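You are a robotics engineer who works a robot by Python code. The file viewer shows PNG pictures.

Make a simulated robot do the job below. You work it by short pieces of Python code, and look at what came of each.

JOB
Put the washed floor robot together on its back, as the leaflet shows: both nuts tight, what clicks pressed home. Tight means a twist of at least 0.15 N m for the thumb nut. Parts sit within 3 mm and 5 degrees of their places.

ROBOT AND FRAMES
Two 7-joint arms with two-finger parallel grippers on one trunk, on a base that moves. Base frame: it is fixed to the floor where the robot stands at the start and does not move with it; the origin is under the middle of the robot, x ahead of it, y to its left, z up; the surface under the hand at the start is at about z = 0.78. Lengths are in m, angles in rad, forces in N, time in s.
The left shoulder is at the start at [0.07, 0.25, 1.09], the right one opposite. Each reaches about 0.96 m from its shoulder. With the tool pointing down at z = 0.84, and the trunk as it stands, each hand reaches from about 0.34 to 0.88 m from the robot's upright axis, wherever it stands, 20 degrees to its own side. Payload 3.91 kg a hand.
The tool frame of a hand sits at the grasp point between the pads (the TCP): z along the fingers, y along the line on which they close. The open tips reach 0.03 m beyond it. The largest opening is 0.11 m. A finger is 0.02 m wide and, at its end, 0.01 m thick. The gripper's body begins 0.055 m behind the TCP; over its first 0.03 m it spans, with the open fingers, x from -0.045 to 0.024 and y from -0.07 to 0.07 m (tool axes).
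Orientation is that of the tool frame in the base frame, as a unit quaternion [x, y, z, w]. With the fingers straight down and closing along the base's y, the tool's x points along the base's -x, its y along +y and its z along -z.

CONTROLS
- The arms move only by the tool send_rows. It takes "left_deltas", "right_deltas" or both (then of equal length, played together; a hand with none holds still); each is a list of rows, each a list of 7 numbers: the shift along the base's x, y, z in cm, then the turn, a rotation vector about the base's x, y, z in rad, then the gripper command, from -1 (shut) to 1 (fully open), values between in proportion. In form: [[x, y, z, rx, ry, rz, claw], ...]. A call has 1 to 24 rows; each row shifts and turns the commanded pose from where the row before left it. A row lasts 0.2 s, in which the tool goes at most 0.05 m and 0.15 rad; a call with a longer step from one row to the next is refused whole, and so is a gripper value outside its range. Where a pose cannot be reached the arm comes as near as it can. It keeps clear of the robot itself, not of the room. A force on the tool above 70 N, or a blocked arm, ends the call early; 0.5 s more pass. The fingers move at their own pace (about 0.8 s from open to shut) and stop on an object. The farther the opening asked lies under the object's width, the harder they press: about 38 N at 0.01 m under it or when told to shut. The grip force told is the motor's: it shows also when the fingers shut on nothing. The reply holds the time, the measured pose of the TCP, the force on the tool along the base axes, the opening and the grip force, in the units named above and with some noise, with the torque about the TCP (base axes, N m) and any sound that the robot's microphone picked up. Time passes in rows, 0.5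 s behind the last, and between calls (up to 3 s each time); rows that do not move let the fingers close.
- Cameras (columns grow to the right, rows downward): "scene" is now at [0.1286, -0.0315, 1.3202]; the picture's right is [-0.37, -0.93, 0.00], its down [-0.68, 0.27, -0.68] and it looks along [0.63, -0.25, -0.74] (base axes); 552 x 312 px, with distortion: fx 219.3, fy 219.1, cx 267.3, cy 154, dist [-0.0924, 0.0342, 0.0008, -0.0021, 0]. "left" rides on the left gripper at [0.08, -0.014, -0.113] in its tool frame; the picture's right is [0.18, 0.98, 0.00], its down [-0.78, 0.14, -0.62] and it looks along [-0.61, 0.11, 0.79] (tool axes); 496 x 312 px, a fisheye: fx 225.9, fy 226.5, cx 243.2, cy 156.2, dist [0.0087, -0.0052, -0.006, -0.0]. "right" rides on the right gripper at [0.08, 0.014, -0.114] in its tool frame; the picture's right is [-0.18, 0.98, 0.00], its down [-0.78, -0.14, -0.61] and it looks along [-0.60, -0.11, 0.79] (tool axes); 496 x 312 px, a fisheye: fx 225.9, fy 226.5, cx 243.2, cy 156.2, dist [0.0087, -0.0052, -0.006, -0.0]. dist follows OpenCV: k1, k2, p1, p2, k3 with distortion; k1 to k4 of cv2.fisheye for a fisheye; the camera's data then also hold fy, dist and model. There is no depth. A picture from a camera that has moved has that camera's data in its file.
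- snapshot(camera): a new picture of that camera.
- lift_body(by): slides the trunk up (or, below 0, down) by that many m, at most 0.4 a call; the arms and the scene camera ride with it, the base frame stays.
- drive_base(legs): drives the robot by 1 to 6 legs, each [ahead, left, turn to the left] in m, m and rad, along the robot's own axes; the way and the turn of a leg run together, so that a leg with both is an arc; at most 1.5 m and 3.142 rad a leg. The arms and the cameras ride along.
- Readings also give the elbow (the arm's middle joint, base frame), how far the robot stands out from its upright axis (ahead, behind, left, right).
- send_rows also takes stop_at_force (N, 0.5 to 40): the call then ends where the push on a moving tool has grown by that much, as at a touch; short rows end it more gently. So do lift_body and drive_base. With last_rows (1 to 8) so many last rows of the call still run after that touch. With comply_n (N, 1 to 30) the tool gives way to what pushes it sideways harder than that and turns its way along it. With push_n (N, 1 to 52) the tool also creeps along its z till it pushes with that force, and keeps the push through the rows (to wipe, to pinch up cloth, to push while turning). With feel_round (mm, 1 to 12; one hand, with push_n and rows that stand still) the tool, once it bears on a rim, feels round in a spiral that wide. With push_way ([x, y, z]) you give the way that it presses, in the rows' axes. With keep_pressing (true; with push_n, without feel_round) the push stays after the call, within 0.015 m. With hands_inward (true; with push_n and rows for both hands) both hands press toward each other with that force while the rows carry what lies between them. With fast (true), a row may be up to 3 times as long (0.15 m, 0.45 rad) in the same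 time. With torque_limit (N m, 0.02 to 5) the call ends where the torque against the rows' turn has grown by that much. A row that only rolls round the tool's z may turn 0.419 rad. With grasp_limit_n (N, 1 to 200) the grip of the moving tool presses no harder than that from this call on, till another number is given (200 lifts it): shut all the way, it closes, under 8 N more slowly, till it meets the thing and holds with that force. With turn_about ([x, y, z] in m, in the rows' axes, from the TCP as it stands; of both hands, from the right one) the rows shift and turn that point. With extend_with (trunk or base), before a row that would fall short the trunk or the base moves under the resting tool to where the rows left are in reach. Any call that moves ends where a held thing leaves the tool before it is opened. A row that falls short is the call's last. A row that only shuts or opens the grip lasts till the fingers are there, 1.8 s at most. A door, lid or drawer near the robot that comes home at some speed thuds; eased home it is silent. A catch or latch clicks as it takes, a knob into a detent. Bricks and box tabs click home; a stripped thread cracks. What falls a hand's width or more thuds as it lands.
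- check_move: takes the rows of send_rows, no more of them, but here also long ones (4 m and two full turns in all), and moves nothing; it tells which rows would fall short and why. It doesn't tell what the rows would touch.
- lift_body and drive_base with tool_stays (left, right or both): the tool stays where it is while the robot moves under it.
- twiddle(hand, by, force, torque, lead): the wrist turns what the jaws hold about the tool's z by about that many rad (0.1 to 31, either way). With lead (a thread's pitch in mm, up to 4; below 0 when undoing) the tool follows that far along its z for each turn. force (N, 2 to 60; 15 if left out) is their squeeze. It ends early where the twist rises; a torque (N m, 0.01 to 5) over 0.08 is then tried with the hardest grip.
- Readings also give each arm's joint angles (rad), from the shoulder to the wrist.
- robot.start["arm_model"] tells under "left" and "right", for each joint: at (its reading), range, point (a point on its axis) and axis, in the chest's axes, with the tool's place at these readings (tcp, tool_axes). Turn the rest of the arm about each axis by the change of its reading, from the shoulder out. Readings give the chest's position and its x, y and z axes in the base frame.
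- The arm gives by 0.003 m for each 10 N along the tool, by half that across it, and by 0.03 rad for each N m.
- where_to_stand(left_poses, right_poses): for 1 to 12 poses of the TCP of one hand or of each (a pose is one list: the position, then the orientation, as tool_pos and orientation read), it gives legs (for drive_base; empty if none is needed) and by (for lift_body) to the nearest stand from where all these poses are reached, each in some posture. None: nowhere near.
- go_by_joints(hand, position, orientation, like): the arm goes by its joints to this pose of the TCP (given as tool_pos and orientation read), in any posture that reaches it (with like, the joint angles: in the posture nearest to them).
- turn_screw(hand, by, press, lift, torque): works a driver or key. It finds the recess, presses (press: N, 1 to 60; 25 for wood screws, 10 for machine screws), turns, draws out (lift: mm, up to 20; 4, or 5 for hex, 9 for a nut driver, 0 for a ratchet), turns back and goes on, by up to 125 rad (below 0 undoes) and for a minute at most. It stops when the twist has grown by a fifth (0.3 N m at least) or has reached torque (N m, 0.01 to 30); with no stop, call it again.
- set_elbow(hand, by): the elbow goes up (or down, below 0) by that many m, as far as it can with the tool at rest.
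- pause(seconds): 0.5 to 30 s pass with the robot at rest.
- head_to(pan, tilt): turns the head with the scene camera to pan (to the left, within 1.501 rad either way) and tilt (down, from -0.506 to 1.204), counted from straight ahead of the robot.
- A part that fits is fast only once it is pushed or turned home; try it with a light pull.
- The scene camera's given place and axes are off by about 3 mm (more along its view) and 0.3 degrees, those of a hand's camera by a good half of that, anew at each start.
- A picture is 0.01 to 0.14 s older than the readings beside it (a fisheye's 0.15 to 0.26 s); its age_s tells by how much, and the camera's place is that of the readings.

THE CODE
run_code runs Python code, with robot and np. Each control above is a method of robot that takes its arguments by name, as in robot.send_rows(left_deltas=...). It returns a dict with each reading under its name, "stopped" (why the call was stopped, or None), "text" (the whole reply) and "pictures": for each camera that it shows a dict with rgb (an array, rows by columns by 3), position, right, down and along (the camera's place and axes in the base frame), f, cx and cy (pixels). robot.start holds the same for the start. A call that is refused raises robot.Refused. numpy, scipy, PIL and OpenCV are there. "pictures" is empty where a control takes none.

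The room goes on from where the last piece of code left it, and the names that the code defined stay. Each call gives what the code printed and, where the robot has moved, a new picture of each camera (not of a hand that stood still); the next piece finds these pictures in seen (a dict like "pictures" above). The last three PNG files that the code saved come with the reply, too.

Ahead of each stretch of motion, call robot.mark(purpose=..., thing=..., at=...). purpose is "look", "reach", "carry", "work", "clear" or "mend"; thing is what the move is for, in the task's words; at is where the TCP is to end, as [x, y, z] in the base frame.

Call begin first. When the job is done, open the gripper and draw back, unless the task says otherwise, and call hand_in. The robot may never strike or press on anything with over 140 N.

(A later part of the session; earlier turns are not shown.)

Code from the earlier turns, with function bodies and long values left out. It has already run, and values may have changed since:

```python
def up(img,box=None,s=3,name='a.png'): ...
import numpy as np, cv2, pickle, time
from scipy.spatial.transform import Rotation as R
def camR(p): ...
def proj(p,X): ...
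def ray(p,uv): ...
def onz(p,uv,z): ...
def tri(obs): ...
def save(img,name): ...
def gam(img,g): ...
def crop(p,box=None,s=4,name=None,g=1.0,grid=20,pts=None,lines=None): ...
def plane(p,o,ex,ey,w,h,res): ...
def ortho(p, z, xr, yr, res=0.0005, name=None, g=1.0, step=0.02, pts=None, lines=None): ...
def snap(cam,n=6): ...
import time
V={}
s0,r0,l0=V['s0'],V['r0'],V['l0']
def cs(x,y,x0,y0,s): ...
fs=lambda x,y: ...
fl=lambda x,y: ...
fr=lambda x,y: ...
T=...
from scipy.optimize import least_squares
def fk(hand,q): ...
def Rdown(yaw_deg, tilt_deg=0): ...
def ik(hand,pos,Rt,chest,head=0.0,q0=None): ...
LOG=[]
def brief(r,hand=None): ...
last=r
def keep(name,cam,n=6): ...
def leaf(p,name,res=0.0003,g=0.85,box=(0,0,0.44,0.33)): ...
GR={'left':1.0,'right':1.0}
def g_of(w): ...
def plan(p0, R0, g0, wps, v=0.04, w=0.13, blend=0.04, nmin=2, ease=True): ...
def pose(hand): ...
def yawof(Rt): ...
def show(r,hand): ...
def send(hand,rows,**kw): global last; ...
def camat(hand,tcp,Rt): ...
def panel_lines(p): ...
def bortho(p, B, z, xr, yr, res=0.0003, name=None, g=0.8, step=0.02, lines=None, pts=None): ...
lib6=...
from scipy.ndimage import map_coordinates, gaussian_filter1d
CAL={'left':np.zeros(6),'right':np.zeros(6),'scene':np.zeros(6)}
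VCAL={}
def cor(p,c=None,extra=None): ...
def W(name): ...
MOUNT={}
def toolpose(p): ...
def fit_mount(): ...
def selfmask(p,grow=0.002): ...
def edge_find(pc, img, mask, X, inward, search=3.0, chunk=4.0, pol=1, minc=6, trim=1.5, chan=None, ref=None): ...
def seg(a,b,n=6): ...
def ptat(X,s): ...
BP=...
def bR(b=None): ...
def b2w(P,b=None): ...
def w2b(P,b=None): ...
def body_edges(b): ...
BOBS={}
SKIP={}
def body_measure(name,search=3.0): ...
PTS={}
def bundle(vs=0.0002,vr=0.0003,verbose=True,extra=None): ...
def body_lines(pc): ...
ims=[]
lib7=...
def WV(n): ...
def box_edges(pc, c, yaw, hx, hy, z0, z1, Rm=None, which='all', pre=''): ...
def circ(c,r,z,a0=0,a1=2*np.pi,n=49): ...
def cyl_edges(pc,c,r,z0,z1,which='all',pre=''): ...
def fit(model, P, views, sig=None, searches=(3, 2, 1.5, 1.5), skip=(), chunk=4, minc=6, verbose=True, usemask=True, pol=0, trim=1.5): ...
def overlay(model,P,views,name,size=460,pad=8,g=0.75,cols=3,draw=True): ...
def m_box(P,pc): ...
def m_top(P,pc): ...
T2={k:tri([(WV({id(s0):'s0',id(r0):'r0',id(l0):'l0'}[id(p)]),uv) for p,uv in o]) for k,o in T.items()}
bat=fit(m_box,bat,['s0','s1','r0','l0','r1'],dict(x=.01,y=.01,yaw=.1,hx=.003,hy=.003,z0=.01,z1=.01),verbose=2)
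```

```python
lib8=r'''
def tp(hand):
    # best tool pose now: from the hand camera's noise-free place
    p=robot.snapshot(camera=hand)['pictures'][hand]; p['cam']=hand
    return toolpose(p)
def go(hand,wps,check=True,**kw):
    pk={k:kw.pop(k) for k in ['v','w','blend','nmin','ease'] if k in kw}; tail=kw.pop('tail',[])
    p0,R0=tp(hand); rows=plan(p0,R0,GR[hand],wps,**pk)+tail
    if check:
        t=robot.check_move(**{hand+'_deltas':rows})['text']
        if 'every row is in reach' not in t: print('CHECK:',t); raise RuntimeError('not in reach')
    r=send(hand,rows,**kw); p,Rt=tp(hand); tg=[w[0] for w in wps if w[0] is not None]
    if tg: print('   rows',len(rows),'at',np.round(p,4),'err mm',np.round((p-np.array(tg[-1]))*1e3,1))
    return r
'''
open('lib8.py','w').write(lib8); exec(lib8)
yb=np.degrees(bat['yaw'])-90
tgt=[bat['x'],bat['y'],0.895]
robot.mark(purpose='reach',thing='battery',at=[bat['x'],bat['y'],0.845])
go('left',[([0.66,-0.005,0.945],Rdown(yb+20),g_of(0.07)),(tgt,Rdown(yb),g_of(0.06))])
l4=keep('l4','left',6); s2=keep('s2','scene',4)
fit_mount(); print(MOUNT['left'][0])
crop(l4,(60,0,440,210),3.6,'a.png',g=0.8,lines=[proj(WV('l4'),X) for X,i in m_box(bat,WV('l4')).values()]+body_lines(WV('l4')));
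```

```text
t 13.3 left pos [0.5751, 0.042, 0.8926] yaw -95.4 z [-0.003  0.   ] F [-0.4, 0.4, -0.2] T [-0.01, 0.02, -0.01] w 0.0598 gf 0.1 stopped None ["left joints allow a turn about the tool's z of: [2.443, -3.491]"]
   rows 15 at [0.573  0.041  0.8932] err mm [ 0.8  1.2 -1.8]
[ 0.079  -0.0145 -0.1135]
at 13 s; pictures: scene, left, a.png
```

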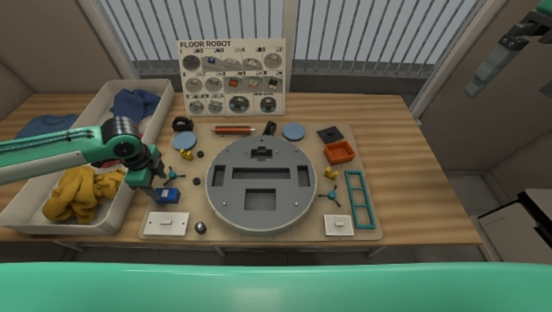

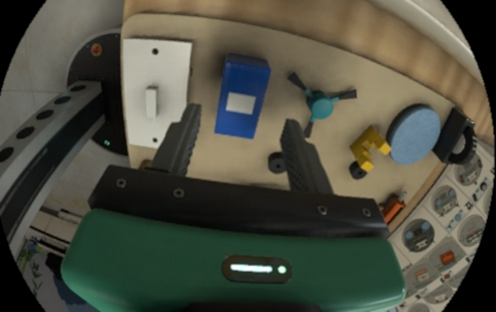

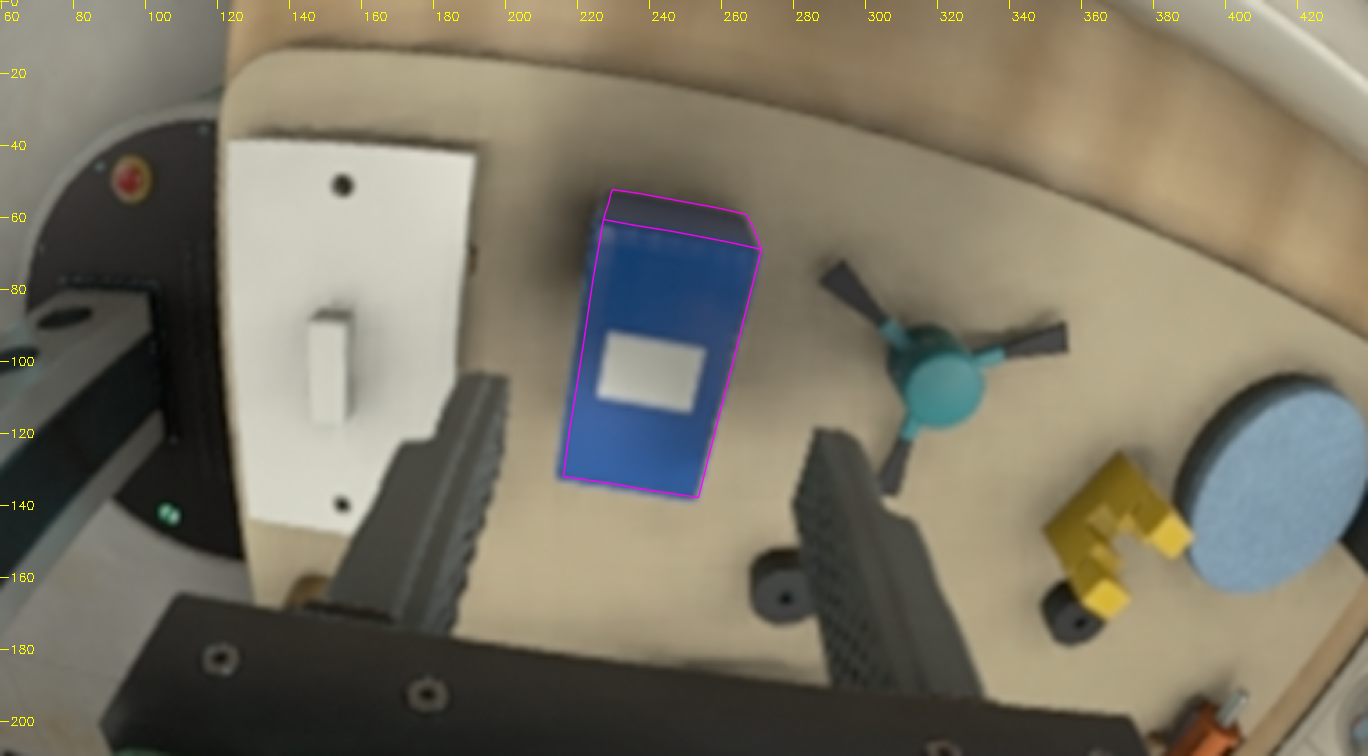

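```python
lib9=r'''
OBJ={}; MP={'left':[],'right':[]}
def fit_mount():
    for h in ['left','right']:
        L=[(camR(p),np.array(p['position']),np.array(p['tool_pos']),p['tool_q']) for p in V.values() if p['cam']==h and not p.get('dup')]+MP[h]
        U={}
        for a in L: U[tuple(a[2])+tuple(a[3])]=a
        L=list(U.values())
        Rm=R.from_matrix(np.array([R.from_quat(q).as_matrix().T@M for M,c,t,q in L])).mean().as_matrix()
        ts=np.array([(M@Rm.T).T@(c-t) for M,c,t,q in L]); MOUNT[h]=(ts.mean(0),Rm)
        print('mount',h,len(L),np.round(ts.mean(0)*1e3,2),'sd',np.round(ts.std(0)*1e3,2))
def note_reply(r):
    global last
    last=r
    for h in ['left','right']:
        p=robot.snapshot(camera=h)['pictures'][h] if h not in r['pictures'] else r['pictures'][h]
        if h in r['pictures']: MP[h].append((camR(p),np.array(p['position']),np.array(r[h+'_tool_pos']),r[h+'_orientation']))
def send(hand,rows,**kw):
    global last
    r=robot.send_rows(**{hand+'_deltas':rows},**kw); last=r; GR[hand]=rows[-1][6]; LOG.append((hand,rows,kw,r['text'])); show(r,hand)
    for h in ['left','right']:
        p=r['pictures'].get(h)
        if p is not None: MP[h].append((camR(p),np.array(p['position']),np.array(r[h+'_tool_pos']),r[h+'_orientation']))
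    return r
def obj_measure(o,search=1.5):
    ob={}
    for n in o['views']:
        pc=WV(n); m=selfmask(V[n],0.001)
        for k,(X,iw) in o['model'](o['P'],pc).items():
            if k in o.get('skip',()) or (n,k) in o.get('skip',()): continue
            e=edge_find(pc,V[n]['rgb'],m,X,iw,search=search,chunk=5,pol=o.get('pol',0),minc=10,trim=o.get('trim',1.5))
            if e: ob.setdefault(n,{})[k]=(np.array([a[0] for a in e]),np.array([a[1] for a in e]),np.array([a[2] for a in e]))
    o['ob']=ob
BODYV={}   # view -> epoch of the body's pose
BPOSE={}
def bundle2(vs=0.00015,vr=0.0003,verbose=True,extra=None,free_body=True):
    from scipy.sparse import lil_matrix
    names=[n for n in V if BOBS.get(n) or any(n in o.get('ob',{}) for o in OBJ.values())]; bk=list(BP); cams=['left','right','scene']
    keys=[('b',k) for k in bk]+[('c',c,i) for c in cams for i in range(6)]+[('o',on,k) for on,o in OBJ.items() for k in o['sig']]+[('v',n,i) for n in names for i in range(6)]
    def get(k): return BP[k[1]] if k[0]=='b' else CAL[k[1]][k[2]] if k[0]=='c' else OBJ[k[1]]['P'][k[2]] if k[0]=='o' else VCAL.get(k[1],np.zeros(6))[k[2]]
    x=np.array([get(k) for k in keys]); ix={k:i for i,k in enumerate(keys)}
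    mu=x.copy(); sg=np.zeros(len(x))
    for k,i in ix.items():
        if k[0]=='b': sg[i]=0.01
        if k[0]=='b' and k[1] in('tx','ty'): mu[i]=0; sg[i]=0.001
        if k[0]=='c': mu[i]=0; sg[i]=[0.0012,0.0012,0.002,.0025,.0025,.0025][k[2]]*(1.8 if k[1]=='scene' else 1)
        if k[0]=='o':
            sg[i]=OBJ[k[1]]['sig'][k[2]]
            if k[2] in OBJ[k[1]].get('mu',{}): mu[i]=OBJ[k[1]]['mu'][k[2]]
        if k[0]=='v': mu[i]=0; sg[i]=vs if k[2]<3 else vr
    ek=list(body_edges(BP)); blocks=[]
    def camx(x,n):
        c=ix[('c',V[n]['cam'],0)]; v=ix[('v',n,0)]; return cor(V[n],x[c:c+6],x[v:v+6])
    for n in names:
        ci=[ix[('c',V[n]['cam'],i)] for i in range(6)]; vi=[ix[('v',n,i)] for i in range(6)]; ob=BOBS.get(n)
        if ob:
            A=(np.array([ek.index(o[0]) for o in ob]),np.array([o[1] for o in ob])/5,np.array([o[2] for o in ob]),np.array([o[3] for o in ob]))
            def pts(x,A=A):
                key=x[:len(bk)].tobytes()
                if key not in cache:
                    E=body_edges(dict(zip(bk,x[:len(bk)]))); cache[key]=(np.array([E[k][0][0] for k in ek]),np.array([E[k][0][-1] for k in ek]))
                Ea,Eb=cache[key]; i,s=A[:2]; return Ea[i]+(Eb[i]-Ea[i])*s[:,None]
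            blocks.append((n,'body',pts,A[2],A[3],list(range(len(bk))),ci,vi))
        for on,o in OBJ.items():
            if n in o.get('ob',{}):
                ob=o['ob'][n]; oi=[ix[('o',on,k)] for k in o['sig']]; pc0=WV(n)
                def pts(x,o=o,ob=ob,oi=oi,pc0=pc0):
                    Q=dict(o['P']); Q.update(zip(o['sig'],x[oi])); E=o['model'](Q,pc0)
                    return np.concatenate([np.stack([np.interp(s,np.arange(len(E[k][0])),E[k][0][:,j]) for j in range(3)],1) if k in E else np.full((len(s),3),np.nan) for k,(s,uv,nr) in ob.items()])
                blocks.append((n,on,pts,np.concatenate([a[1] for a in ob.values()]),np.concatenate([a[2] for a in ob.values()]),oi,ci,vi))
    for it in range(6):
        cache={}; H=np.diag(1/sg**2); g=(x-mu)/sg**2; rep={}
        for n,on,pts,uv,nr,oi,ci,vi in blocks:
            pc=camx(x,n); X=pts(x); rf=lambda pc,X:((proj(pc,X)-uv)*nr).sum(1); r=rf(pc,X); J=[]
            for i in oi:
                y=x.copy(); y[i]+=1e-6; J.append((rf(pc,pts(y))-r)/1e-6)
            Jc=[]
            for i in ci:
                y=x.copy(); y[i]+=1e-6; Jc.append((rf(camx(y,n),X)-r)/1e-6)
            J=np.nan_to_num(np.array(J+Jc+Jc).T); r=np.nan_to_num(r); idx=oi+ci+vi; w=1/0.3**2/(1+(r/0.3)**2)*min(1,60/len(r))**0.5
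            H[np.ix_(idx,idx)]+=J.T@(J*w[:,None]); g[idx]+=J.T@(w*r); rep.setdefault(n,[]).append('%s %d/%.2f'%(on,len(r),np.median(np.abs(r))))
        if extra:
            for row,val,s_ in extra:
                a=np.zeros(len(x))
                for k,c in row.items(): a[ix[k]]=c
                H+=np.outer(a,a)/s_**2; g+=a*(a@x-val)/s_**2
        x=x-np.linalg.solve(H,g)
    sd=np.sqrt(np.diag(np.linalg.inv(H)))
    for k,i in ix.items():
        if k[0]=='b': BP[k[1]]=float(x[i])
        if k[0]=='o': OBJ[k[1]]['P'][k[2]]=float(x[i])
    for c in cams: CAL[c]=x[ix[('c',c,0)]:ix[('c',c,0)]+6].copy()
    for n in names: VCAL[n]=x[ix[('v',n,0)]:ix[('v',n,0)]+6].copy()
    fm=lambda k,i:('%s %.2f±%.2f'%(k,np.degrees(x[i]),np.degrees(sd[i])) if k.startswith(('yaw','tilt')) else '%s %.1f±%.1f'%(k,x[i]*1e3,sd[i]*1e3))
    if verbose:
        if verbose>1:
            for n in names: print(n,rep[n],np.round(VCAL[n]*1e3,2))
        print('body',', '.join(fm(k,ix[('b',k)]) for k in (bk if verbose>1 else bk[:4])))
        for on,o in OBJ.items():
            if verbose>1 or o.get('show',True): print(on,', '.join(fm(k,ix[('o',on,k)]) for k in o['sig']))
        for c in cams: i=ix[('c',c,0)]; print(c,np.round(CAL[c]*1e3,2),'sd',np.round(sd[i:i+6]*1e3,2))
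def m_cover(P,pc):
    E=box_edges(pc,(P['x'],P['y']),P['yaw'],P['hx'],P['hy'],P['z1']-0.003,P['z1'],which='top')
    for s in (1,-1):
        c=np.array([P['x'],P['y']])+s*P['d']*np.array([-np.sin(P['yaw']),np.cos(P['yaw'])])
        if np.linalg.norm(pc['position']-np.r_[c,P['z1']])<0.3: E['h%d'%s]=circ(c,P['r'],P['z1'])
    return E
def m_disc(P,pc): return {'top':circ((P['x'],P['y']),P['r'],P['z1'])}
'''
open('lib9.py','w').write(lib9); exec(lib9)
lab=fit(m_top,dict(x=0.572,y=0.04,yaw=bat['yaw'],hx=0.012,hy=0.009,z0=0.82,z1=0.8255),['s0','s1','r0','l0','l4'],dict(x=.01,y=.01,yaw=.1,hx=.003,hy=.003,z1=.01),verbose=2)
cov=fit(m_cover,dict(x=0.485,y=0.0287,yaw=bat['yaw'],hx=0.033,hy=0.059,z1=0.8025,d=0.05,r=0.0025),['s0','s1','r0','l4'],dict(x=.01,y=.01,yaw=.1,hx=.003,hy=.003,z1=.01,d=.002,r=.001),verbose=2,searches=(4,3,2,1.5))
overlay(m_cover,cov,['s0','s1','r0','l4'],'a.png',cols=2,size=600)
padL=fit(m_disc,dict(x=0.799,y=0.014,r=0.04,z1=0.806),['s0','s1','l0','l1','l4'],dict(x=.01,y=.01,r=.005,z1=.01),verbose=2,searches=(4,3,2,1.5))
padR=fit(m_disc,dict(x=0.811,y=-0.405,r=0.04,z1=0.806),['s0','s1','l0','l1'],dict(x=.01,y=.01,r=.005,z1=.01),verbose=2,searches=(4,3,2,1.5))
overlay(m_disc,padL,['s0','s1','l0','l1','l4'],'b.png')
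```

```text
s0 {'t0': -0.3, 't1': 0.4, 't2': 0.3}
  s1 {'t0': 0.0, 't1': 0.2, 't2': 0.2, 't3': -0.2}
  r0 {'t0': 0.4, 't1': 0.1, 't2': -0.1, 't3': 0.1}
  l0 {'t0': 0.0, 't1': 0.0, 't2': -0.1}
  l4 {'t0': 0.0, 't1': -0.0, 't2': 0.0, 't3': -0.0}
{'x': '571.2±0.1', 'y': '39.3±0.2', 'yaw': '-6.16±0.71', 'hx': '11.7±0.1', 'hy': '8.8±0.1', 'z1': '826.4±0.4'}
  s0 {'t0': -0.2, 't1': -0.3, 't2': -0.2, 't3': -0.2}
  s1 {'t0': 0.0, 't1': 0.0, 't2': -0.6, 't3': -0.7}
  r0 {'t0': 1.0, 't1': -0.2, 't2': -1.1, 't3': -0.9}
  l4 {'t1': 0.1, 't2': 0.0, 't3': 0.1, 'h1': 0.0}
{'x': '482.9±0.1', 'y': '28.7±0.2', 'yaw': '-5.95±0.10', 'hx': '35.1±0.1', 'hy': '61.8±0.2', 'z1': '805.9±0.2', 'd': '50.4±0.3', 'r': '3.6±0.2'}
  s0 {'top': 0.1}
  s1 {'top': 0.1}
  l0 {'top': -0.1}
  l1 {'top': 0.0}
  l4 {'top': 0.2}
{'x': '802.5±0.2', 'y': '14.4±0.1', 'r': '43.6±0.1', 'z1': '805.7±0.2'}
  s0 {'top': -0.1}
  s1 {'top': 0.1}
  l0 {'top': 0.2}
  l1 {'top': -0.1}
{'x': '810.6±0.3', 'y': '-405.4±0.3', 'r': '43.6±0.2', 'z1': '805.5±0.5'}
at 13 s; pictures: a.png, b.png
```

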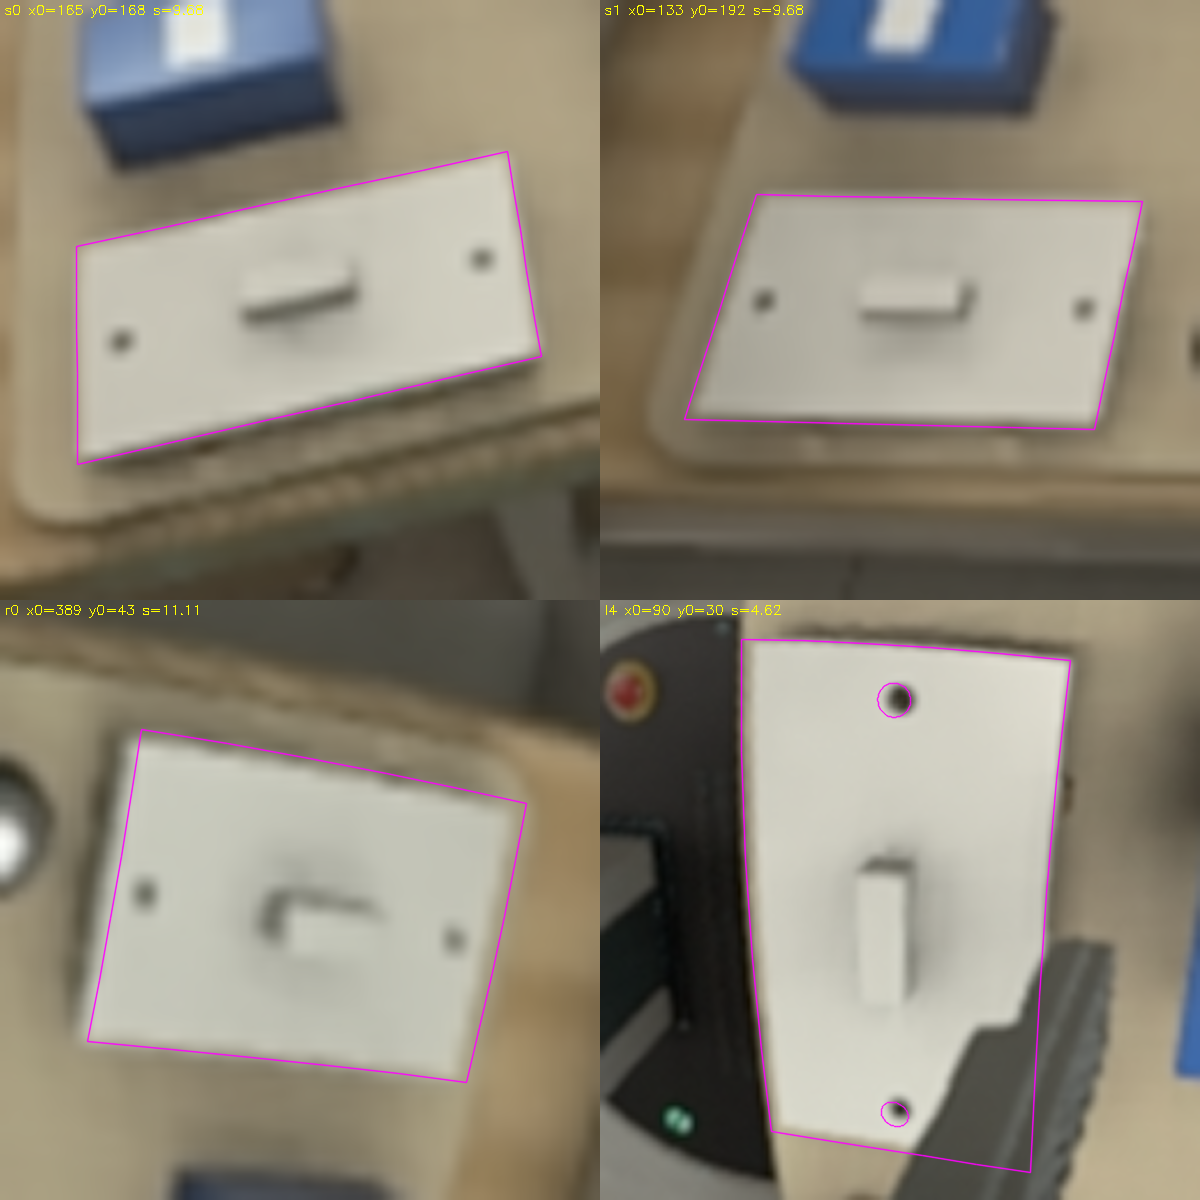

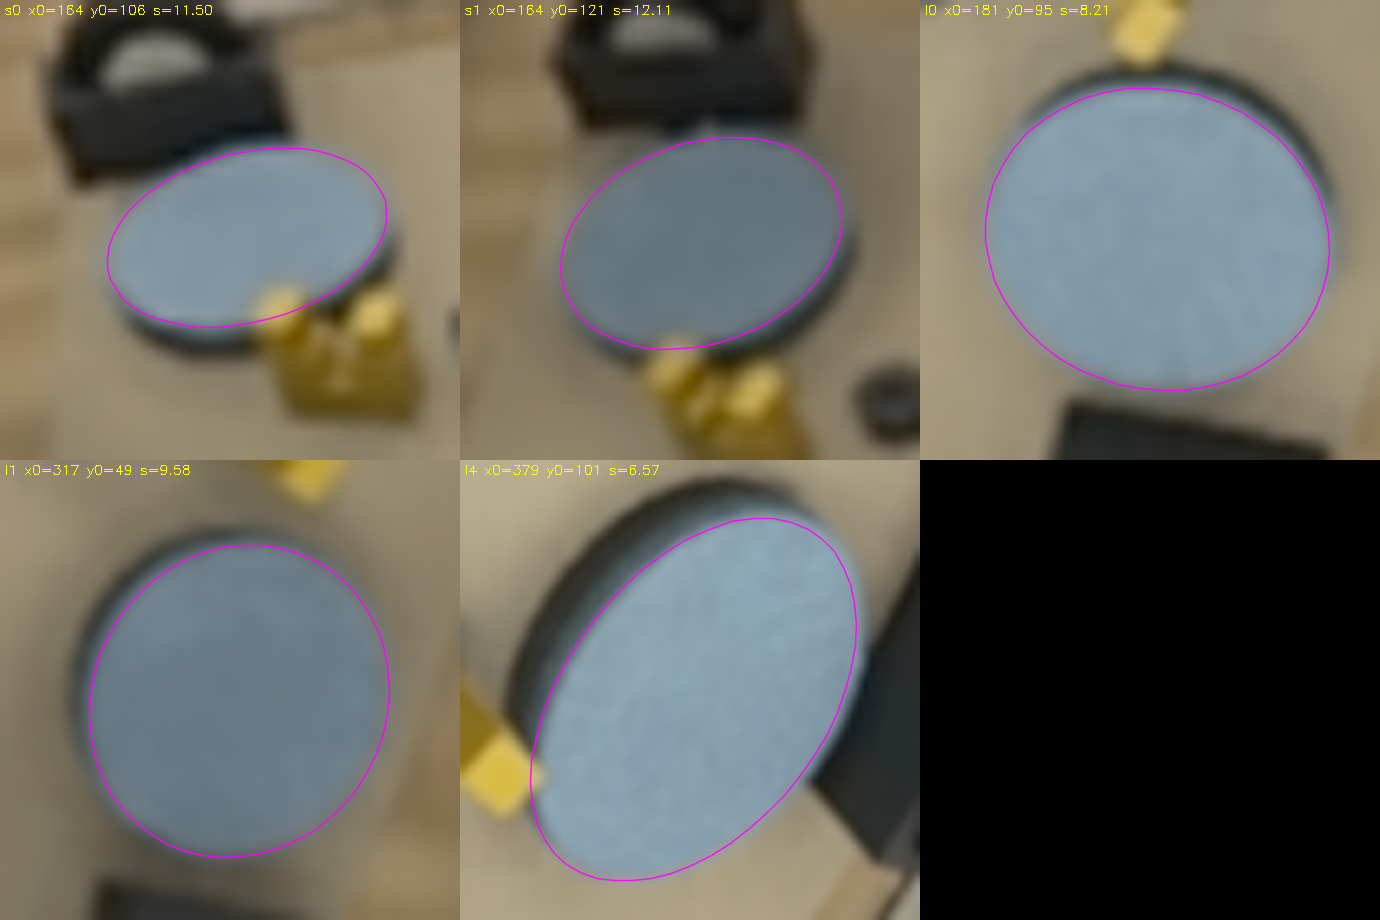

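```python
lib10=r'''
def blob(n,uv,rad=3,dark=True):
    im=np.asarray(V[n]['rgb'],np.float32).mean(2); u0,v0=int(round(uv[0])),int(round(uv[1])); h=int(np.ceil(rad))
    for it in range(2):
        U,Vv=np.meshgrid(np.arange(u0-h,u0+h+1),np.arange(v0-h,v0+h+1)); z=im[Vv,U]; k=np.hypot(U-u0,Vv-v0)<=rad+0.5
        f=lambda x:(x[0]+x[5]*(U-u0)+x[6]*(Vv-v0)+x[1]*np.exp(-((U-x[2])**2+(Vv-x[3])**2)/(2*x[4]**2))-z)[k]
        s=least_squares(f,[np.median(z),(z.min()-np.median(z)) if dark else (z.max()-np.median(z)),u0,v0,rad/2.5,0,0])
        u0,v0=int(round(s.x[2])),int(round(s.x[3]))
    return s.x[2:4]
def m_pt(P,pc): return {'p':(np.array([[P['x'],P['y'],P['z']]]*2),np.zeros(3))}
def addpt(name,X,obs):
    o=OBJ.setdefault(name,dict(model=m_pt,P=dict(x=X[0],y=X[1],z=X[2]),sig=dict(x=.02,y=.02,z=.02),ob={},views=[]))
    for n,uv in obs.items(): o['ob'][n]={'p':(np.zeros(4),np.array([uv]*4),np.array([[1.,0],[0,1.]]*2))}
def autopt(name,X,views,dark=True):
    obs={}
    for n,rad in views.items():
        uv=proj(WV(n),X); b=blob(n,uv,rad,dark); obs[n]=b; print(name,n,np.round(b,2),np.round(b-uv,2))
    addpt(name,X,obs)
def PX(name): P=OBJ[name]['P']; return np.array([P['x'],P['y'],P['z']])
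'''
open('lib10.py','w').write(lib10); exec(lib10)
autopt('ch1',[0.4802,-0.021,0.8022],dict(s0=3,s1=3,r0=3,l4=4))
autopt('ch2',[0.4898,0.0783,0.8029],dict(s0=3,s1=3,r0=3,l4=5))
autopt('n1',[0.6223,-0.0473,0.8033],dict(l0=3,l4=3))
autopt('n2',[0.7363,-0.0508,0.8025],dict(l0=3,l1=2,l4=3))
OBJ['label']=dict(model=m_top,P=lab,sig=dict(x=.01,y=.01,yaw=.1,hx=.003,hy=.003,z1=.01),views=['s0','s1','r0','l0','l4'],pol=-1)
OBJ['padL']=dict(model=m_disc,P=padL,sig=dict(x=.01,y=.01,r=.005,z1=.01),views=['s0','s1','l0','l1','l4'])
OBJ['padR']=dict(model=m_disc,P=padR,sig=dict(x=.01,y=.01,r=.005,z1=.01),views=['s0','s1','l0','l1'])
for k in ['label','padL','padR']: obj_measure(OBJ[k])
t0=time.time(); bundle2(verbose=2); print(time.time()-t0)
```

```text
ch1 s0 [214.33 194.31] [ 0.03 -0.02]
ch1 s1 [182.55 223.45] [-0.07  0.15]
ch1 r0 [401.58  68.99] [-0.15 -0.33]
ch1 l4 [154.57 139.77] [-1.74  0.89]
ch2 s0 [177.08 202.81] [-0.15 -0.03]
ch2 s1 [149.52 222.65] [ 0.01 -0.11]
ch2 r0 [429.39  73.17] [-0.27 -0.03]
ch2 l4 [154.79  51.05] [-1.24  0.05]
n1 l0 [187.23  31.87] [0.29 0.19]
n1 l4 [277.82 165.84] [ 0.37 -0.28]
n2 l0 [180.32  90.03] [0.19 0.16]
n2 l1 [323.71  43.58] [0.67 0.19]
n2 l4 [359.65 172.61] [ 1.12 -0.13]
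s0 ['body 58/0.08', 'ch1 4/0.07', 'ch2 4/0.13', 'label 3/0.13', 'padL 12/0.24', 'padR 8/0.10'] [ 0.04  0.02  0.01 -0.01  0.11 -0.  ]
r0 ['body 53/0.11', 'ch1 4/0.09', 'ch2 4/0.10', 'label 4/0.18'] [ 0.07  0.03 -0.05 -0.01  0.2   0.09]
l0 ['body 60/0.04', 'n1 4/0.22', 'n2 4/0.05', 'label 5/0.09', 'padL 24/0.14', 'padR 16/0.21'] [-0.12  0.12 -0.03 -0.2  -0.13 -0.17]
s1 ['body 63/0.06', 'ch1 4/0.05', 'ch2 4/0.09', 'label 4/0.06', 'padL 12/0.18', 'padR 11/0.16'] [-0.03 -0.01 -0.01  0.01 -0.09 -0.01]
l1 ['body 9/0.23', 'n2 4/0.21', 'padL 19/0.20', 'padR 21/0.09'] [ 0.13 -0.04 -0.1   0.14  0.29  0.17]
r1 ['body 72/0.06'] [-0.07 -0.    0.05 -0.05 -0.2  -0.07]
l4 ['ch1 4/0.03', 'ch2 4/0.03', 'n1 4/0.07', 'n2 4/0.09', 'label 14/0.05', 'padL 28/0.14'] [-0.   -0.08  0.14  0.07 -0.13 -0.05]
body x 590.0±3.3, y -259.0±0.5, z 852.8±1.1, yaw -5.94±0.08, tx -0.3±0.9, ty 0.3±1.0, rx0 -10.6±3.3, rx1 29.8±3.3, rhy 89.4±0.3, bx0 -111.7±3.3, bx1 -43.3±3.3, bhy 44.4±0.2, wx0 -36.5±3.3, wx1 39.7±3.3, wy0 113.0±0.2, wy1 147.4±0.2, ax0 66.8±3.3, ax1 105.0±3.3, ahy 35.2±0.2, nd 12.1±0.4, nhy 13.3±0.3, cx 142.9±10.0, ch 2.9±10.0
ch1 x 479.5±0.4, y -21.4±0.4, z 804.1±1.1
ch2 x 489.9±0.4, y 77.8±0.4, z 804.2±1.2
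n1 x 622.7±0.4, y -46.3±0.7, z 804.2±1.5
n2 x 737.0±0.5, y -49.8±0.5, z 803.5±1.3
label x 571.7±0.3, y 39.5±0.3, yaw -6.19±0.81, hx 11.6±0.1, hy 8.7±0.1, z1 827.8±1.2
padL x 803.6±0.5, y 14.6±0.4, r 43.8±0.1, z1 805.0±1.2
padR x 811.5±0.7, y -404.8±0.6, r 43.6±0.2, z1 805.7±1.3
left [ 0.82  0.23  1.61  0.84  2.1  -3.54] sd [0.41 0.73 0.97 1.66 1.22 0.92]
right [ 0.25  1.45 -0.07 -3.86 -0.54  1.28] sd [0.76 0.86 1.11 1.6  1.44 0.86]
scene [ 1.28  1.73  3.29 -1.15  3.31 -2.38] sd [1.19 1.2  1.1  1.59 1.73 1.08]
1.5102224349975586
at 13 s; pictures: none, as the robot has not moved
```

```python
fit_mount()
def fing(P,pc):
    t,Rt=toolpose(V[pc['name']]); w=pc['width']/2; E={}
    for s in (1,-1):
        f=lambda x,y,z:t+Rt.apply([x,s*(w+y),z])
        E['a%d'%s]=(seg(f(0.01,0,0.03),f(0.01,0.01,0.03)),0)
        E['b%d'%s]=(seg(f(0.01,0,0.03),f(-0.01,0,0.03)),0)
        E['c%d'%s]=(seg(f(0.01,0,0.03),f(0.01,0,0.0)),0)
        E['d%d'%s]=(seg(f(-0.01,0,0.03),f(-0.01,0,0.0)),0)
        E['e%d'%s]=(seg(f(0.01,0.01,0.03),f(0.01,0.01,0.0)),0)
    return E
for n in V: V[n]['name']=n
ims=[]
for n,boxes in [('l2',[(110,90,180,160),(300,115,370,185)]),('l4',[(150,95,220,165),(265,110,335,180)])]:
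    pc=WV(n); Ls=[proj(pc,X) for X,i in fing(None,pc).values()]
    ims.append(np.hstack([crop(V[n],b,9,lines=Ls,g=0.6,grid=10) for b in boxes]))
save(np.vstack(ims),'a.png')
```

```text
mount left 5 [  79.01  -14.51 -113.46] sd [0.87 0.89 0.48]
mount right 2 [  80.86   15.25 -114.33] sd [0.36 0.07 1.25]
at 13 s; pictures: a.png
```

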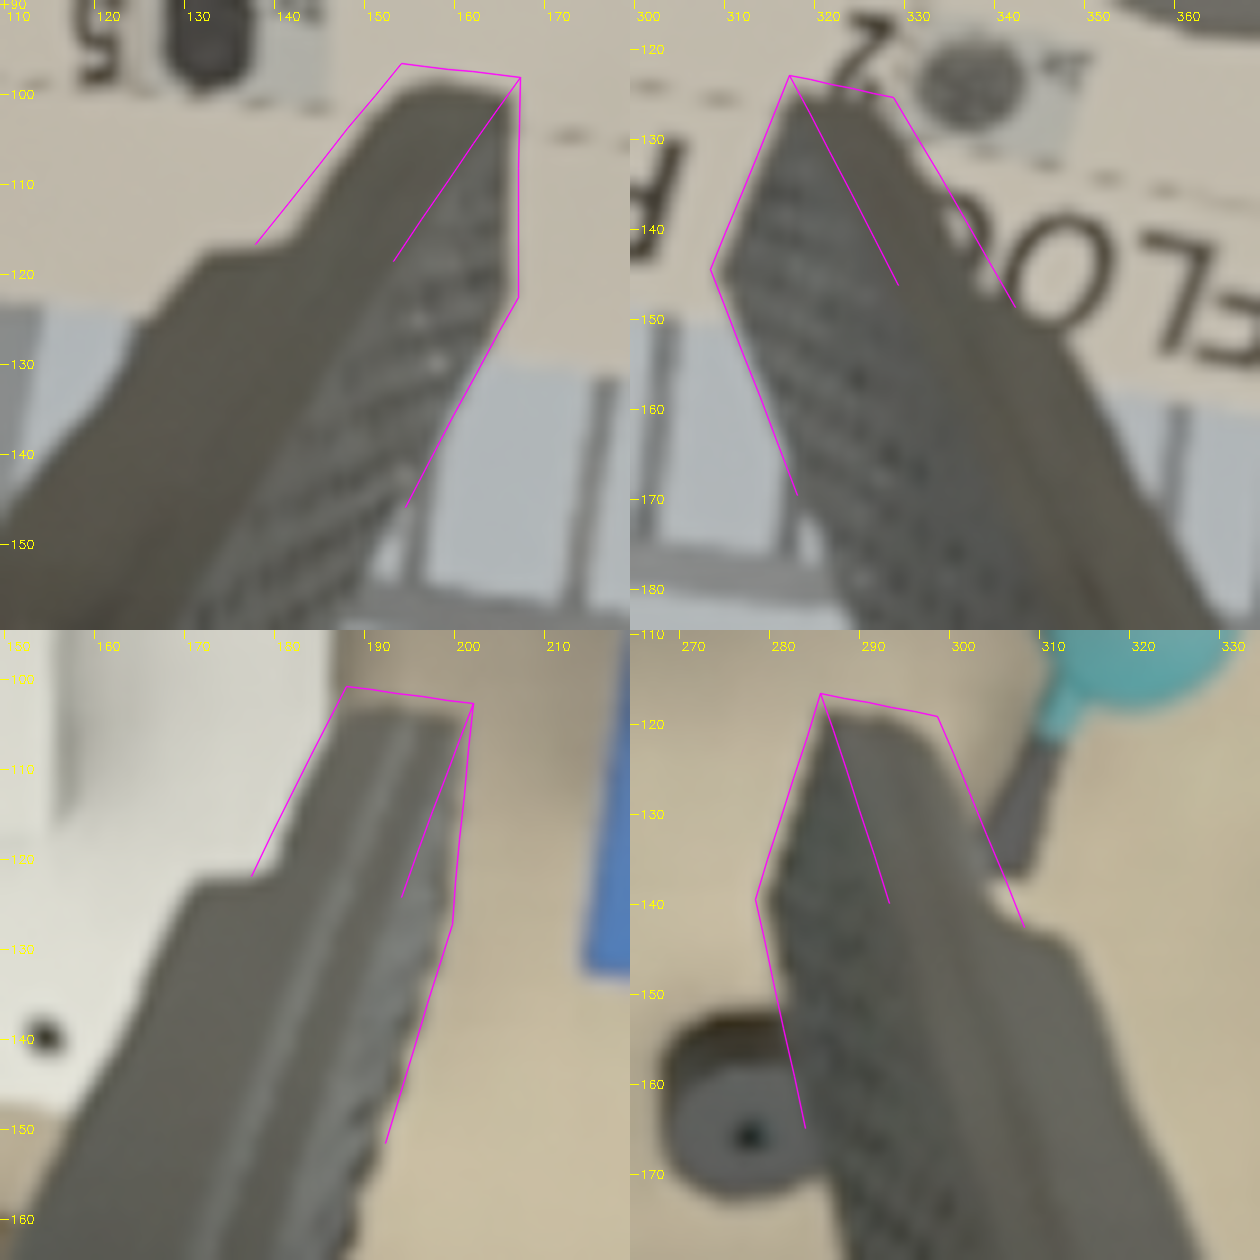

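```python
YB=np.degrees(BP['yaw'])
g=np.array([0.5718,0.0396,0.8455])
robot.mark(purpose='reach',thing='battery',at=g.tolist())
go('left',[(g,Rdown(YB-90),g_of(0.05))],v=0.025)
r=send('left',[[0,0,0,0,0,0,-1]])
l5=keep('l5','left',4); l5['name']='l5'; print(toolpose(l5)[0])
crop(l5,(140,40,360,210),5,'a.png',g=0.7);
```

```text
t 14.8 left pos [0.5718, 0.0395, 0.8448] yaw -96.0 z [-0.003  0.   ] F [0.9, -0.2, 0.2] T [0.0, 0.03, 0.01] w 0.0502 gf 0.0 stopped None ["left joints allow a turn about the tool's z of: [2.443, -3.491]"]
   rows 4 at [0.5715 0.0384 0.8464] err mm [-0.3 -1.2  0.9]
t 15.8 left pos [0.5717, 0.0394, 0.845] yaw -96.0 z [-0.004  0.002] F [-0.3, -0.2, 0.9] T [-0.01, -0.03, -0.02] w 0.0374 gf 37.9 stopped None ["left joints allow a turn about the tool's z of: [2.443, -3.491]"]
[0.5714 0.0384 0.8466]
at 16 s; pictures: scene, left, a.png
```

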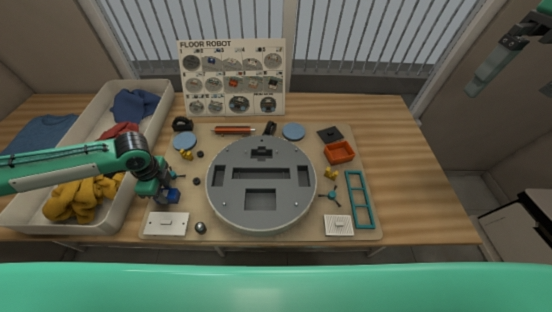

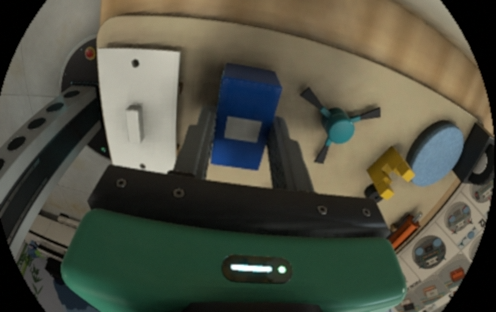

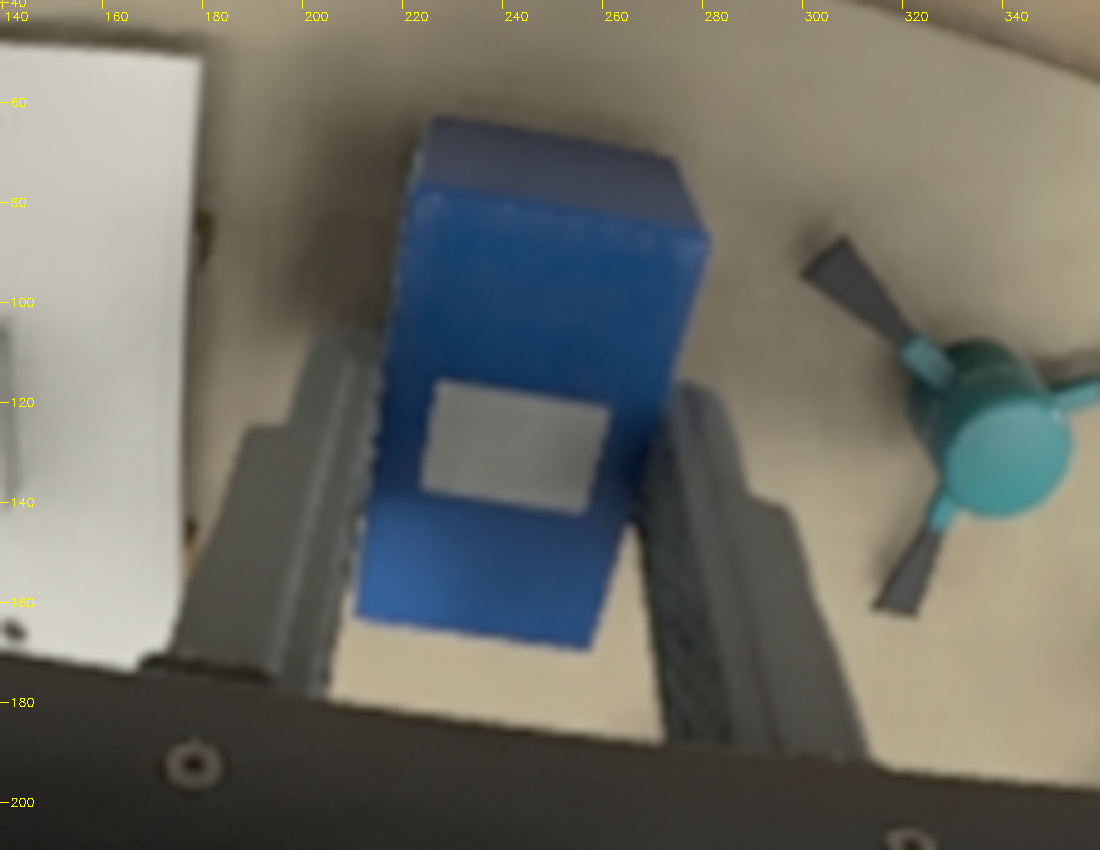

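```python
_keep=keep
def keep(name,cam,n=5):
    p=_keep(name,cam,n); p['name']=name; return p
bayc=b2w([(BP['ax0']+BP['ax1'])/2,0,0]); print(bayc)
hov=bayc+[0,0,0.037+0.019+0.024]
robot.mark(purpose='carry',thing='battery',at=(bayc+[0,0,0.019]).tolist())
go('left',[([0.5718,0.0396,0.895],None,-1),([0.60,-0.04,0.95],None,-1),([hov[0]-0.01,hov[1]+0.04,0.95],None,-1),(hov,Rdown(YB-90),-1)],blend=0.03)
l6=keep('l6','left'); s3=keep('s3','scene',4)
for M,c,t,q in MP['left']:
    print(np.round(R.from_quat(q).inv().apply(c-t)*1e3,2))
fit_mount()
crop(l6,(60,0,440,210),3.6,'a.png',g=0.8,lines=body_lines(WV('l6')));
```

```text
[ 0.6755 -0.2679  0.8527]
t 19.1 left pos [0.6758, -0.2689, 0.9337] yaw -96.2 z [0.003 0.005] F [0.2, 0.2, -0.9] T [0.0, -0.01, -0.01] w 0.0374 gf 37.5 stopped None ["left joints allow a turn about the tool's z of: [2.618, -3.491]"]
   rows 12 at [ 0.6758 -0.2685  0.9336] err mm [ 0.3 -0.6  0.8]
mount left 7 [  78.95  -14.6  -113.63] sd [0.84 0.76 0.68]
mount right 2 [  80.86   15.25 -114.33] sd [0.36 0.07 1.25]
at 19 s; pictures: scene, left, a.png
```

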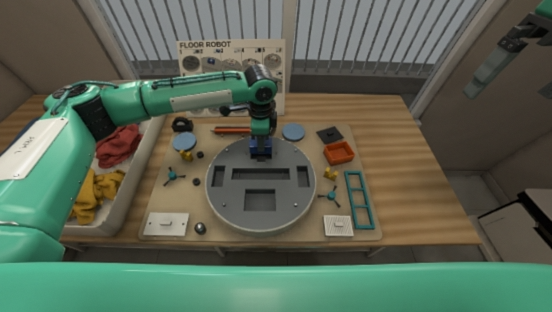

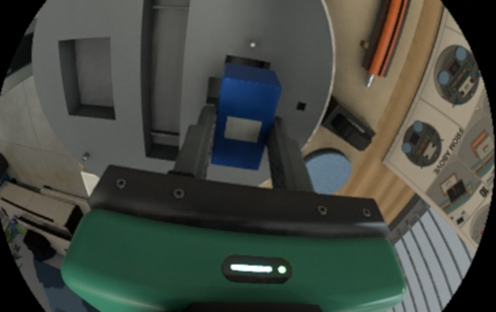

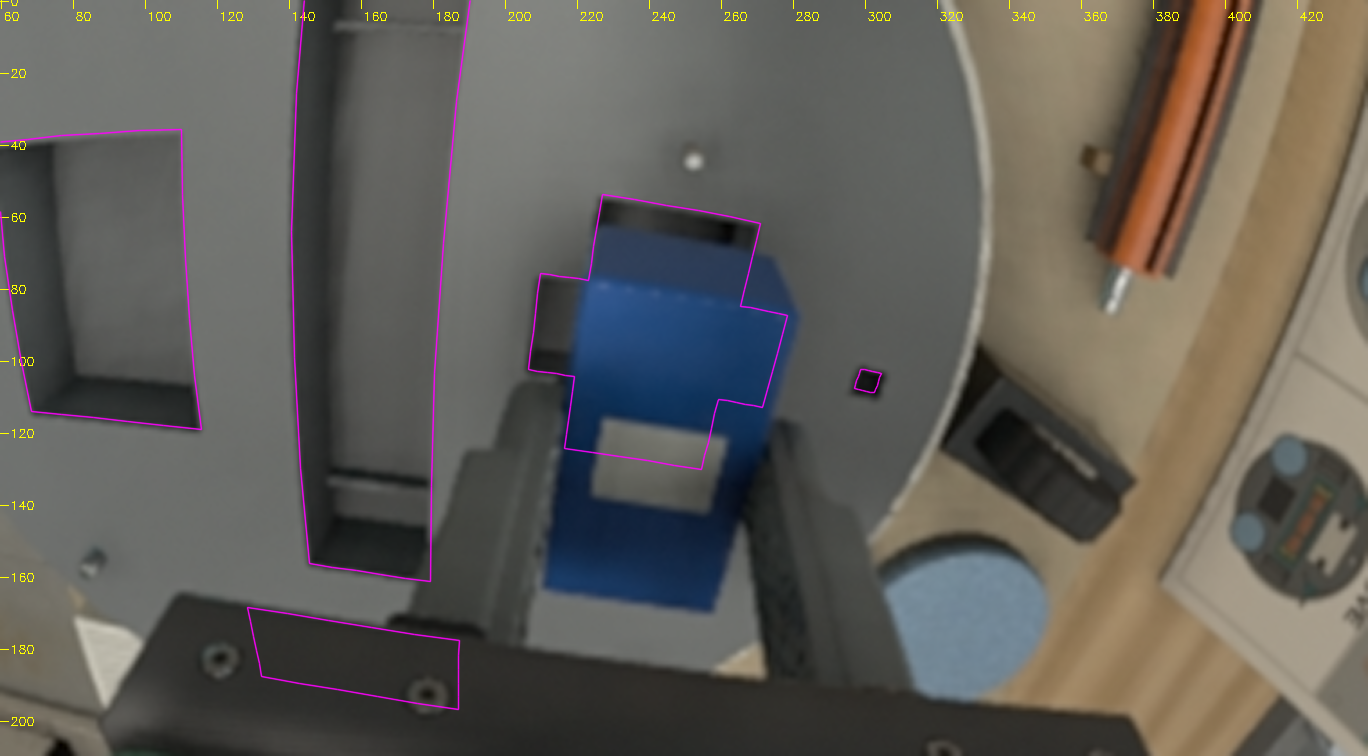

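```python
def send(hand,rows,**kw):
    global last
    r=robot.send_rows(**{hand+'_deltas':rows},**kw); last=r; GR[hand]=rows[-1][6]; LOG.append((hand,rows,kw,r['text'])); show(r,hand)
    pair(r,hand); return r
def pair(r,h):
    p=robot.snapshot(camera=h)['pictures'][h]
    MP[h].append((camR(p),np.array(p['position']),np.array(r[h+'_tool_pos']),r[h+'_orientation']))
SKIP['l6']=['bay0','bay1','bay2','bay3','bay4','bay5','bay10','bay11','whR','bay7']
body_measure('l6',2.0)
autopt('ch1',PX('ch1'),dict(l5=4)); autopt('ch2',PX('ch2'),dict(l5=5))
OBJ['padL']['views']+=['l5']; OBJ['padR']['views']+=['l6']
for k in ['padL','padR']: obj_measure(OBJ[k])
bundle2(verbose=2)
t6,R6=toolpose(l6)
b6=fit(m_box,dict(x=t6[0],y=t6[1],yaw=BP['yaw'],hx=0.0187,hy=0.0345,z0=t6[2]-0.056,z1=t6[2]-0.0195),['l6'],dict(x=.003,y=.003,yaw=.03,hx=.0005,hy=.001,z0=.001,z1=.001),verbose=2,usemask=False)
l6b=fit(m_top,dict(x=t6[0],y=t6[1],yaw=BP['yaw'],hx=OBJ['label']['P']['hx'],hy=OBJ['label']['P']['hy'],z0=t6[2]-0.056,z1=t6[2]-0.0188),['l6'],dict(x=.003,y=.003,yaw=.03,z1=.001),verbose=2,usemask=False,pol=-1)
b4=fit(m_box,bat,['l4','l5','s1','s0','r0'],dict(x=.01,y=.01,yaw=.1,hx=.003,hy=.003,z0=.01,z1=.01),verbose=2,usemask=False)
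print(t6,b2w([(BP['ax0']+BP['ax1'])/2,0,0]))
overlay(m_box,b6,['l6'],'a.png',size=800)
```

```text
ch1 l5 [142.08 165.1 ] [-0.34  0.21]
ch2 l5 [135.39  62.2 ] [-0.22  0.62]
s0 ['body 58/0.11', 'ch1 4/0.09', 'ch2 4/0.13', 'label 3/0.18', 'padL 12/0.24', 'padR 8/0.09'] [ 0.04  0.01  0.01 -0.01  0.1  -0.01]
r0 ['body 53/0.12', 'ch1 4/0.15', 'ch2 4/0.11', 'label 4/0.17'] [ 0.08  0.01 -0.06  0.03  0.22  0.08]
l0 ['body 60/0.07', 'n1 4/0.25', 'n2 4/0.06', 'label 5/0.04', 'padL 24/0.25', 'padR 16/0.22'] [-0.13  0.2  -0.05 -0.27 -0.1  -0.26]
s1 ['body 63/0.08', 'ch1 4/0.08', 'ch2 4/0.05', 'label 4/0.10', 'padL 12/0.20', 'padR 11/0.16'] [-0.03 -0.01 -0.    0.   -0.09 -0.  ]
l1 ['body 9/0.28', 'n2 4/0.25', 'padL 19/0.29', 'padR 21/0.10'] [ 0.13 -0.07 -0.12  0.22  0.32  0.14]
r1 ['body 72/0.07'] [-0.08  0.01  0.06 -0.08 -0.23 -0.06]
l4 ['ch1 4/0.05', 'ch2 4/0.06', 'n1 4/0.05', 'n2 4/0.09', 'label 14/0.04', 'padL 32/0.13'] [-0.02  0.12  0.08 -0.12 -0.11  0.08]
l5 ['ch1 4/0.15', 'ch2 4/0.07', 'padL 31/0.10'] [ 0.   -0.15  0.14  0.12 -0.11 -0.14]
l6 ['body 113/0.06', 'padR 9/0.20'] [ 0.02 -0.1  -0.03  0.06  0.03  0.13]
body x 589.7±3.2, y -259.3±0.4, z 852.9±1.1, yaw -5.92±0.05, tx -0.4±0.8, ty 0.8±0.8, rx0 -10.9±3.2, rx1 30.0±3.2, rhy 89.5±0.2, bx0 -111.9±3.2, bx1 -43.1±3.2, bhy 44.3±0.1, wx0 -36.6±3.2, wx1 39.7±3.2, wy0 113.1±0.2, wy1 147.5±0.2, ax0 66.6±3.2, ax1 104.9±3.2, ahy 35.3±0.1, nd 12.4±0.3, nhy 13.4±0.2, cx 143.3±3.2, ch 3.9±0.2
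ch1 x 479.0±0.3, y -21.2±0.3, z 804.0±1.1
ch2 x 489.6±0.3, y 77.9±0.3, z 804.1±1.1
n1 x 622.5±0.4, y -46.5±0.6, z 804.2±1.4
n2 x 736.8±0.5, y -50.0±0.4, z 803.6±1.2
label x 571.5±0.3, y 39.5±0.3, yaw -6.26±0.81, hx 11.6±0.1, hy 8.7±0.1, z1 827.6±1.1
padL x 803.3±0.4, y 14.5±0.3, r 43.9±0.1, z1 805.6±1.1
padR x 811.2±0.5, y -405.0±0.5, r 43.7±0.1, z1 805.2±1.2
left [ 0.66 -0.16  1.37  0.2   1.68 -2.59] sd [0.3  0.69 0.91 1.32 0.76 0.72]
right [-0.11  1.27 -0.66 -3.95 -0.85  1.24] sd [0.67 0.85 1.06 1.55 1.37 0.83]
scene [ 1.94  1.48  2.4  -1.79  2.87 -2.14] sd [1.08 1.18 1.01 1.52 1.54 0.98]
  l6 {'t0': 0.0, 't1': -0.0, 't2': 0.3, 'b2': -0.0, 'v2': -0.1, 't3': 0.1, 'v3': -0.4}
{'x': '675.7±0.1', 'y': '-267.8±0.4', 'yaw': '-6.37±0.11', 'hx': '18.5±0.1', 'hy': '34.2±0.2', 'z0': '877.0±0.8', 'z1': '914.2±0.6'}
  l6 {'t0': -0.1, 't1': 0.1, 't2': -0.1, 't3': 0.1}
{'x': '675.8±0.1', 'y': '-268.3±0.3', 'yaw': '-6.28±0.51', 'z1': '914.1±0.6'}
  l4 {'t0': -0.5, 't1': 0.3, 't2': 0.1, 'b2': 0.6, 'v2': -0.1, 't3': -0.1, 'v3': 0.4}
  l5 {'t0': 0.1, 't1': -0.1, 't2': 0.0, 'b2': -0.1, 'v2': -1.0, 't3': 0.3, 'v3': -0.0}
  s1 {'t0': 0.3, 'b0': -0.0, 't1': 0.1, 'v1': -0.1, 't2': -0.1, 't3': -0.3, 'b3': -0.0, 'v3': -0.4}
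  s0 {'b0': -0.5, 't1': 0.1, 't2': 0.5, 't3': -0.3, 'b3': 0.0, 'v3': -0.1}
  r0 {'t0': 0.6, 'b0': 0.3, 'v0': 0.3, 't1': -0.1, 'v1': -0.1, 't2': -0.3, 't3': -0.1, 'b3': 0.0, 'v3': -0.3}
{'x': '571.2±0.0', 'y': '39.2±0.1', 'yaw': '-5.69±0.11', 'hx': '18.7±0.0', 'hy': '34.6±0.1', 'z0': '793.0±0.3', 'z1': '826.8±0.2'}
[ 0.6758 -0.2684  0.9334] [ 0.675  -0.2682  0.8528]
at 19 s; pictures: a.png
```

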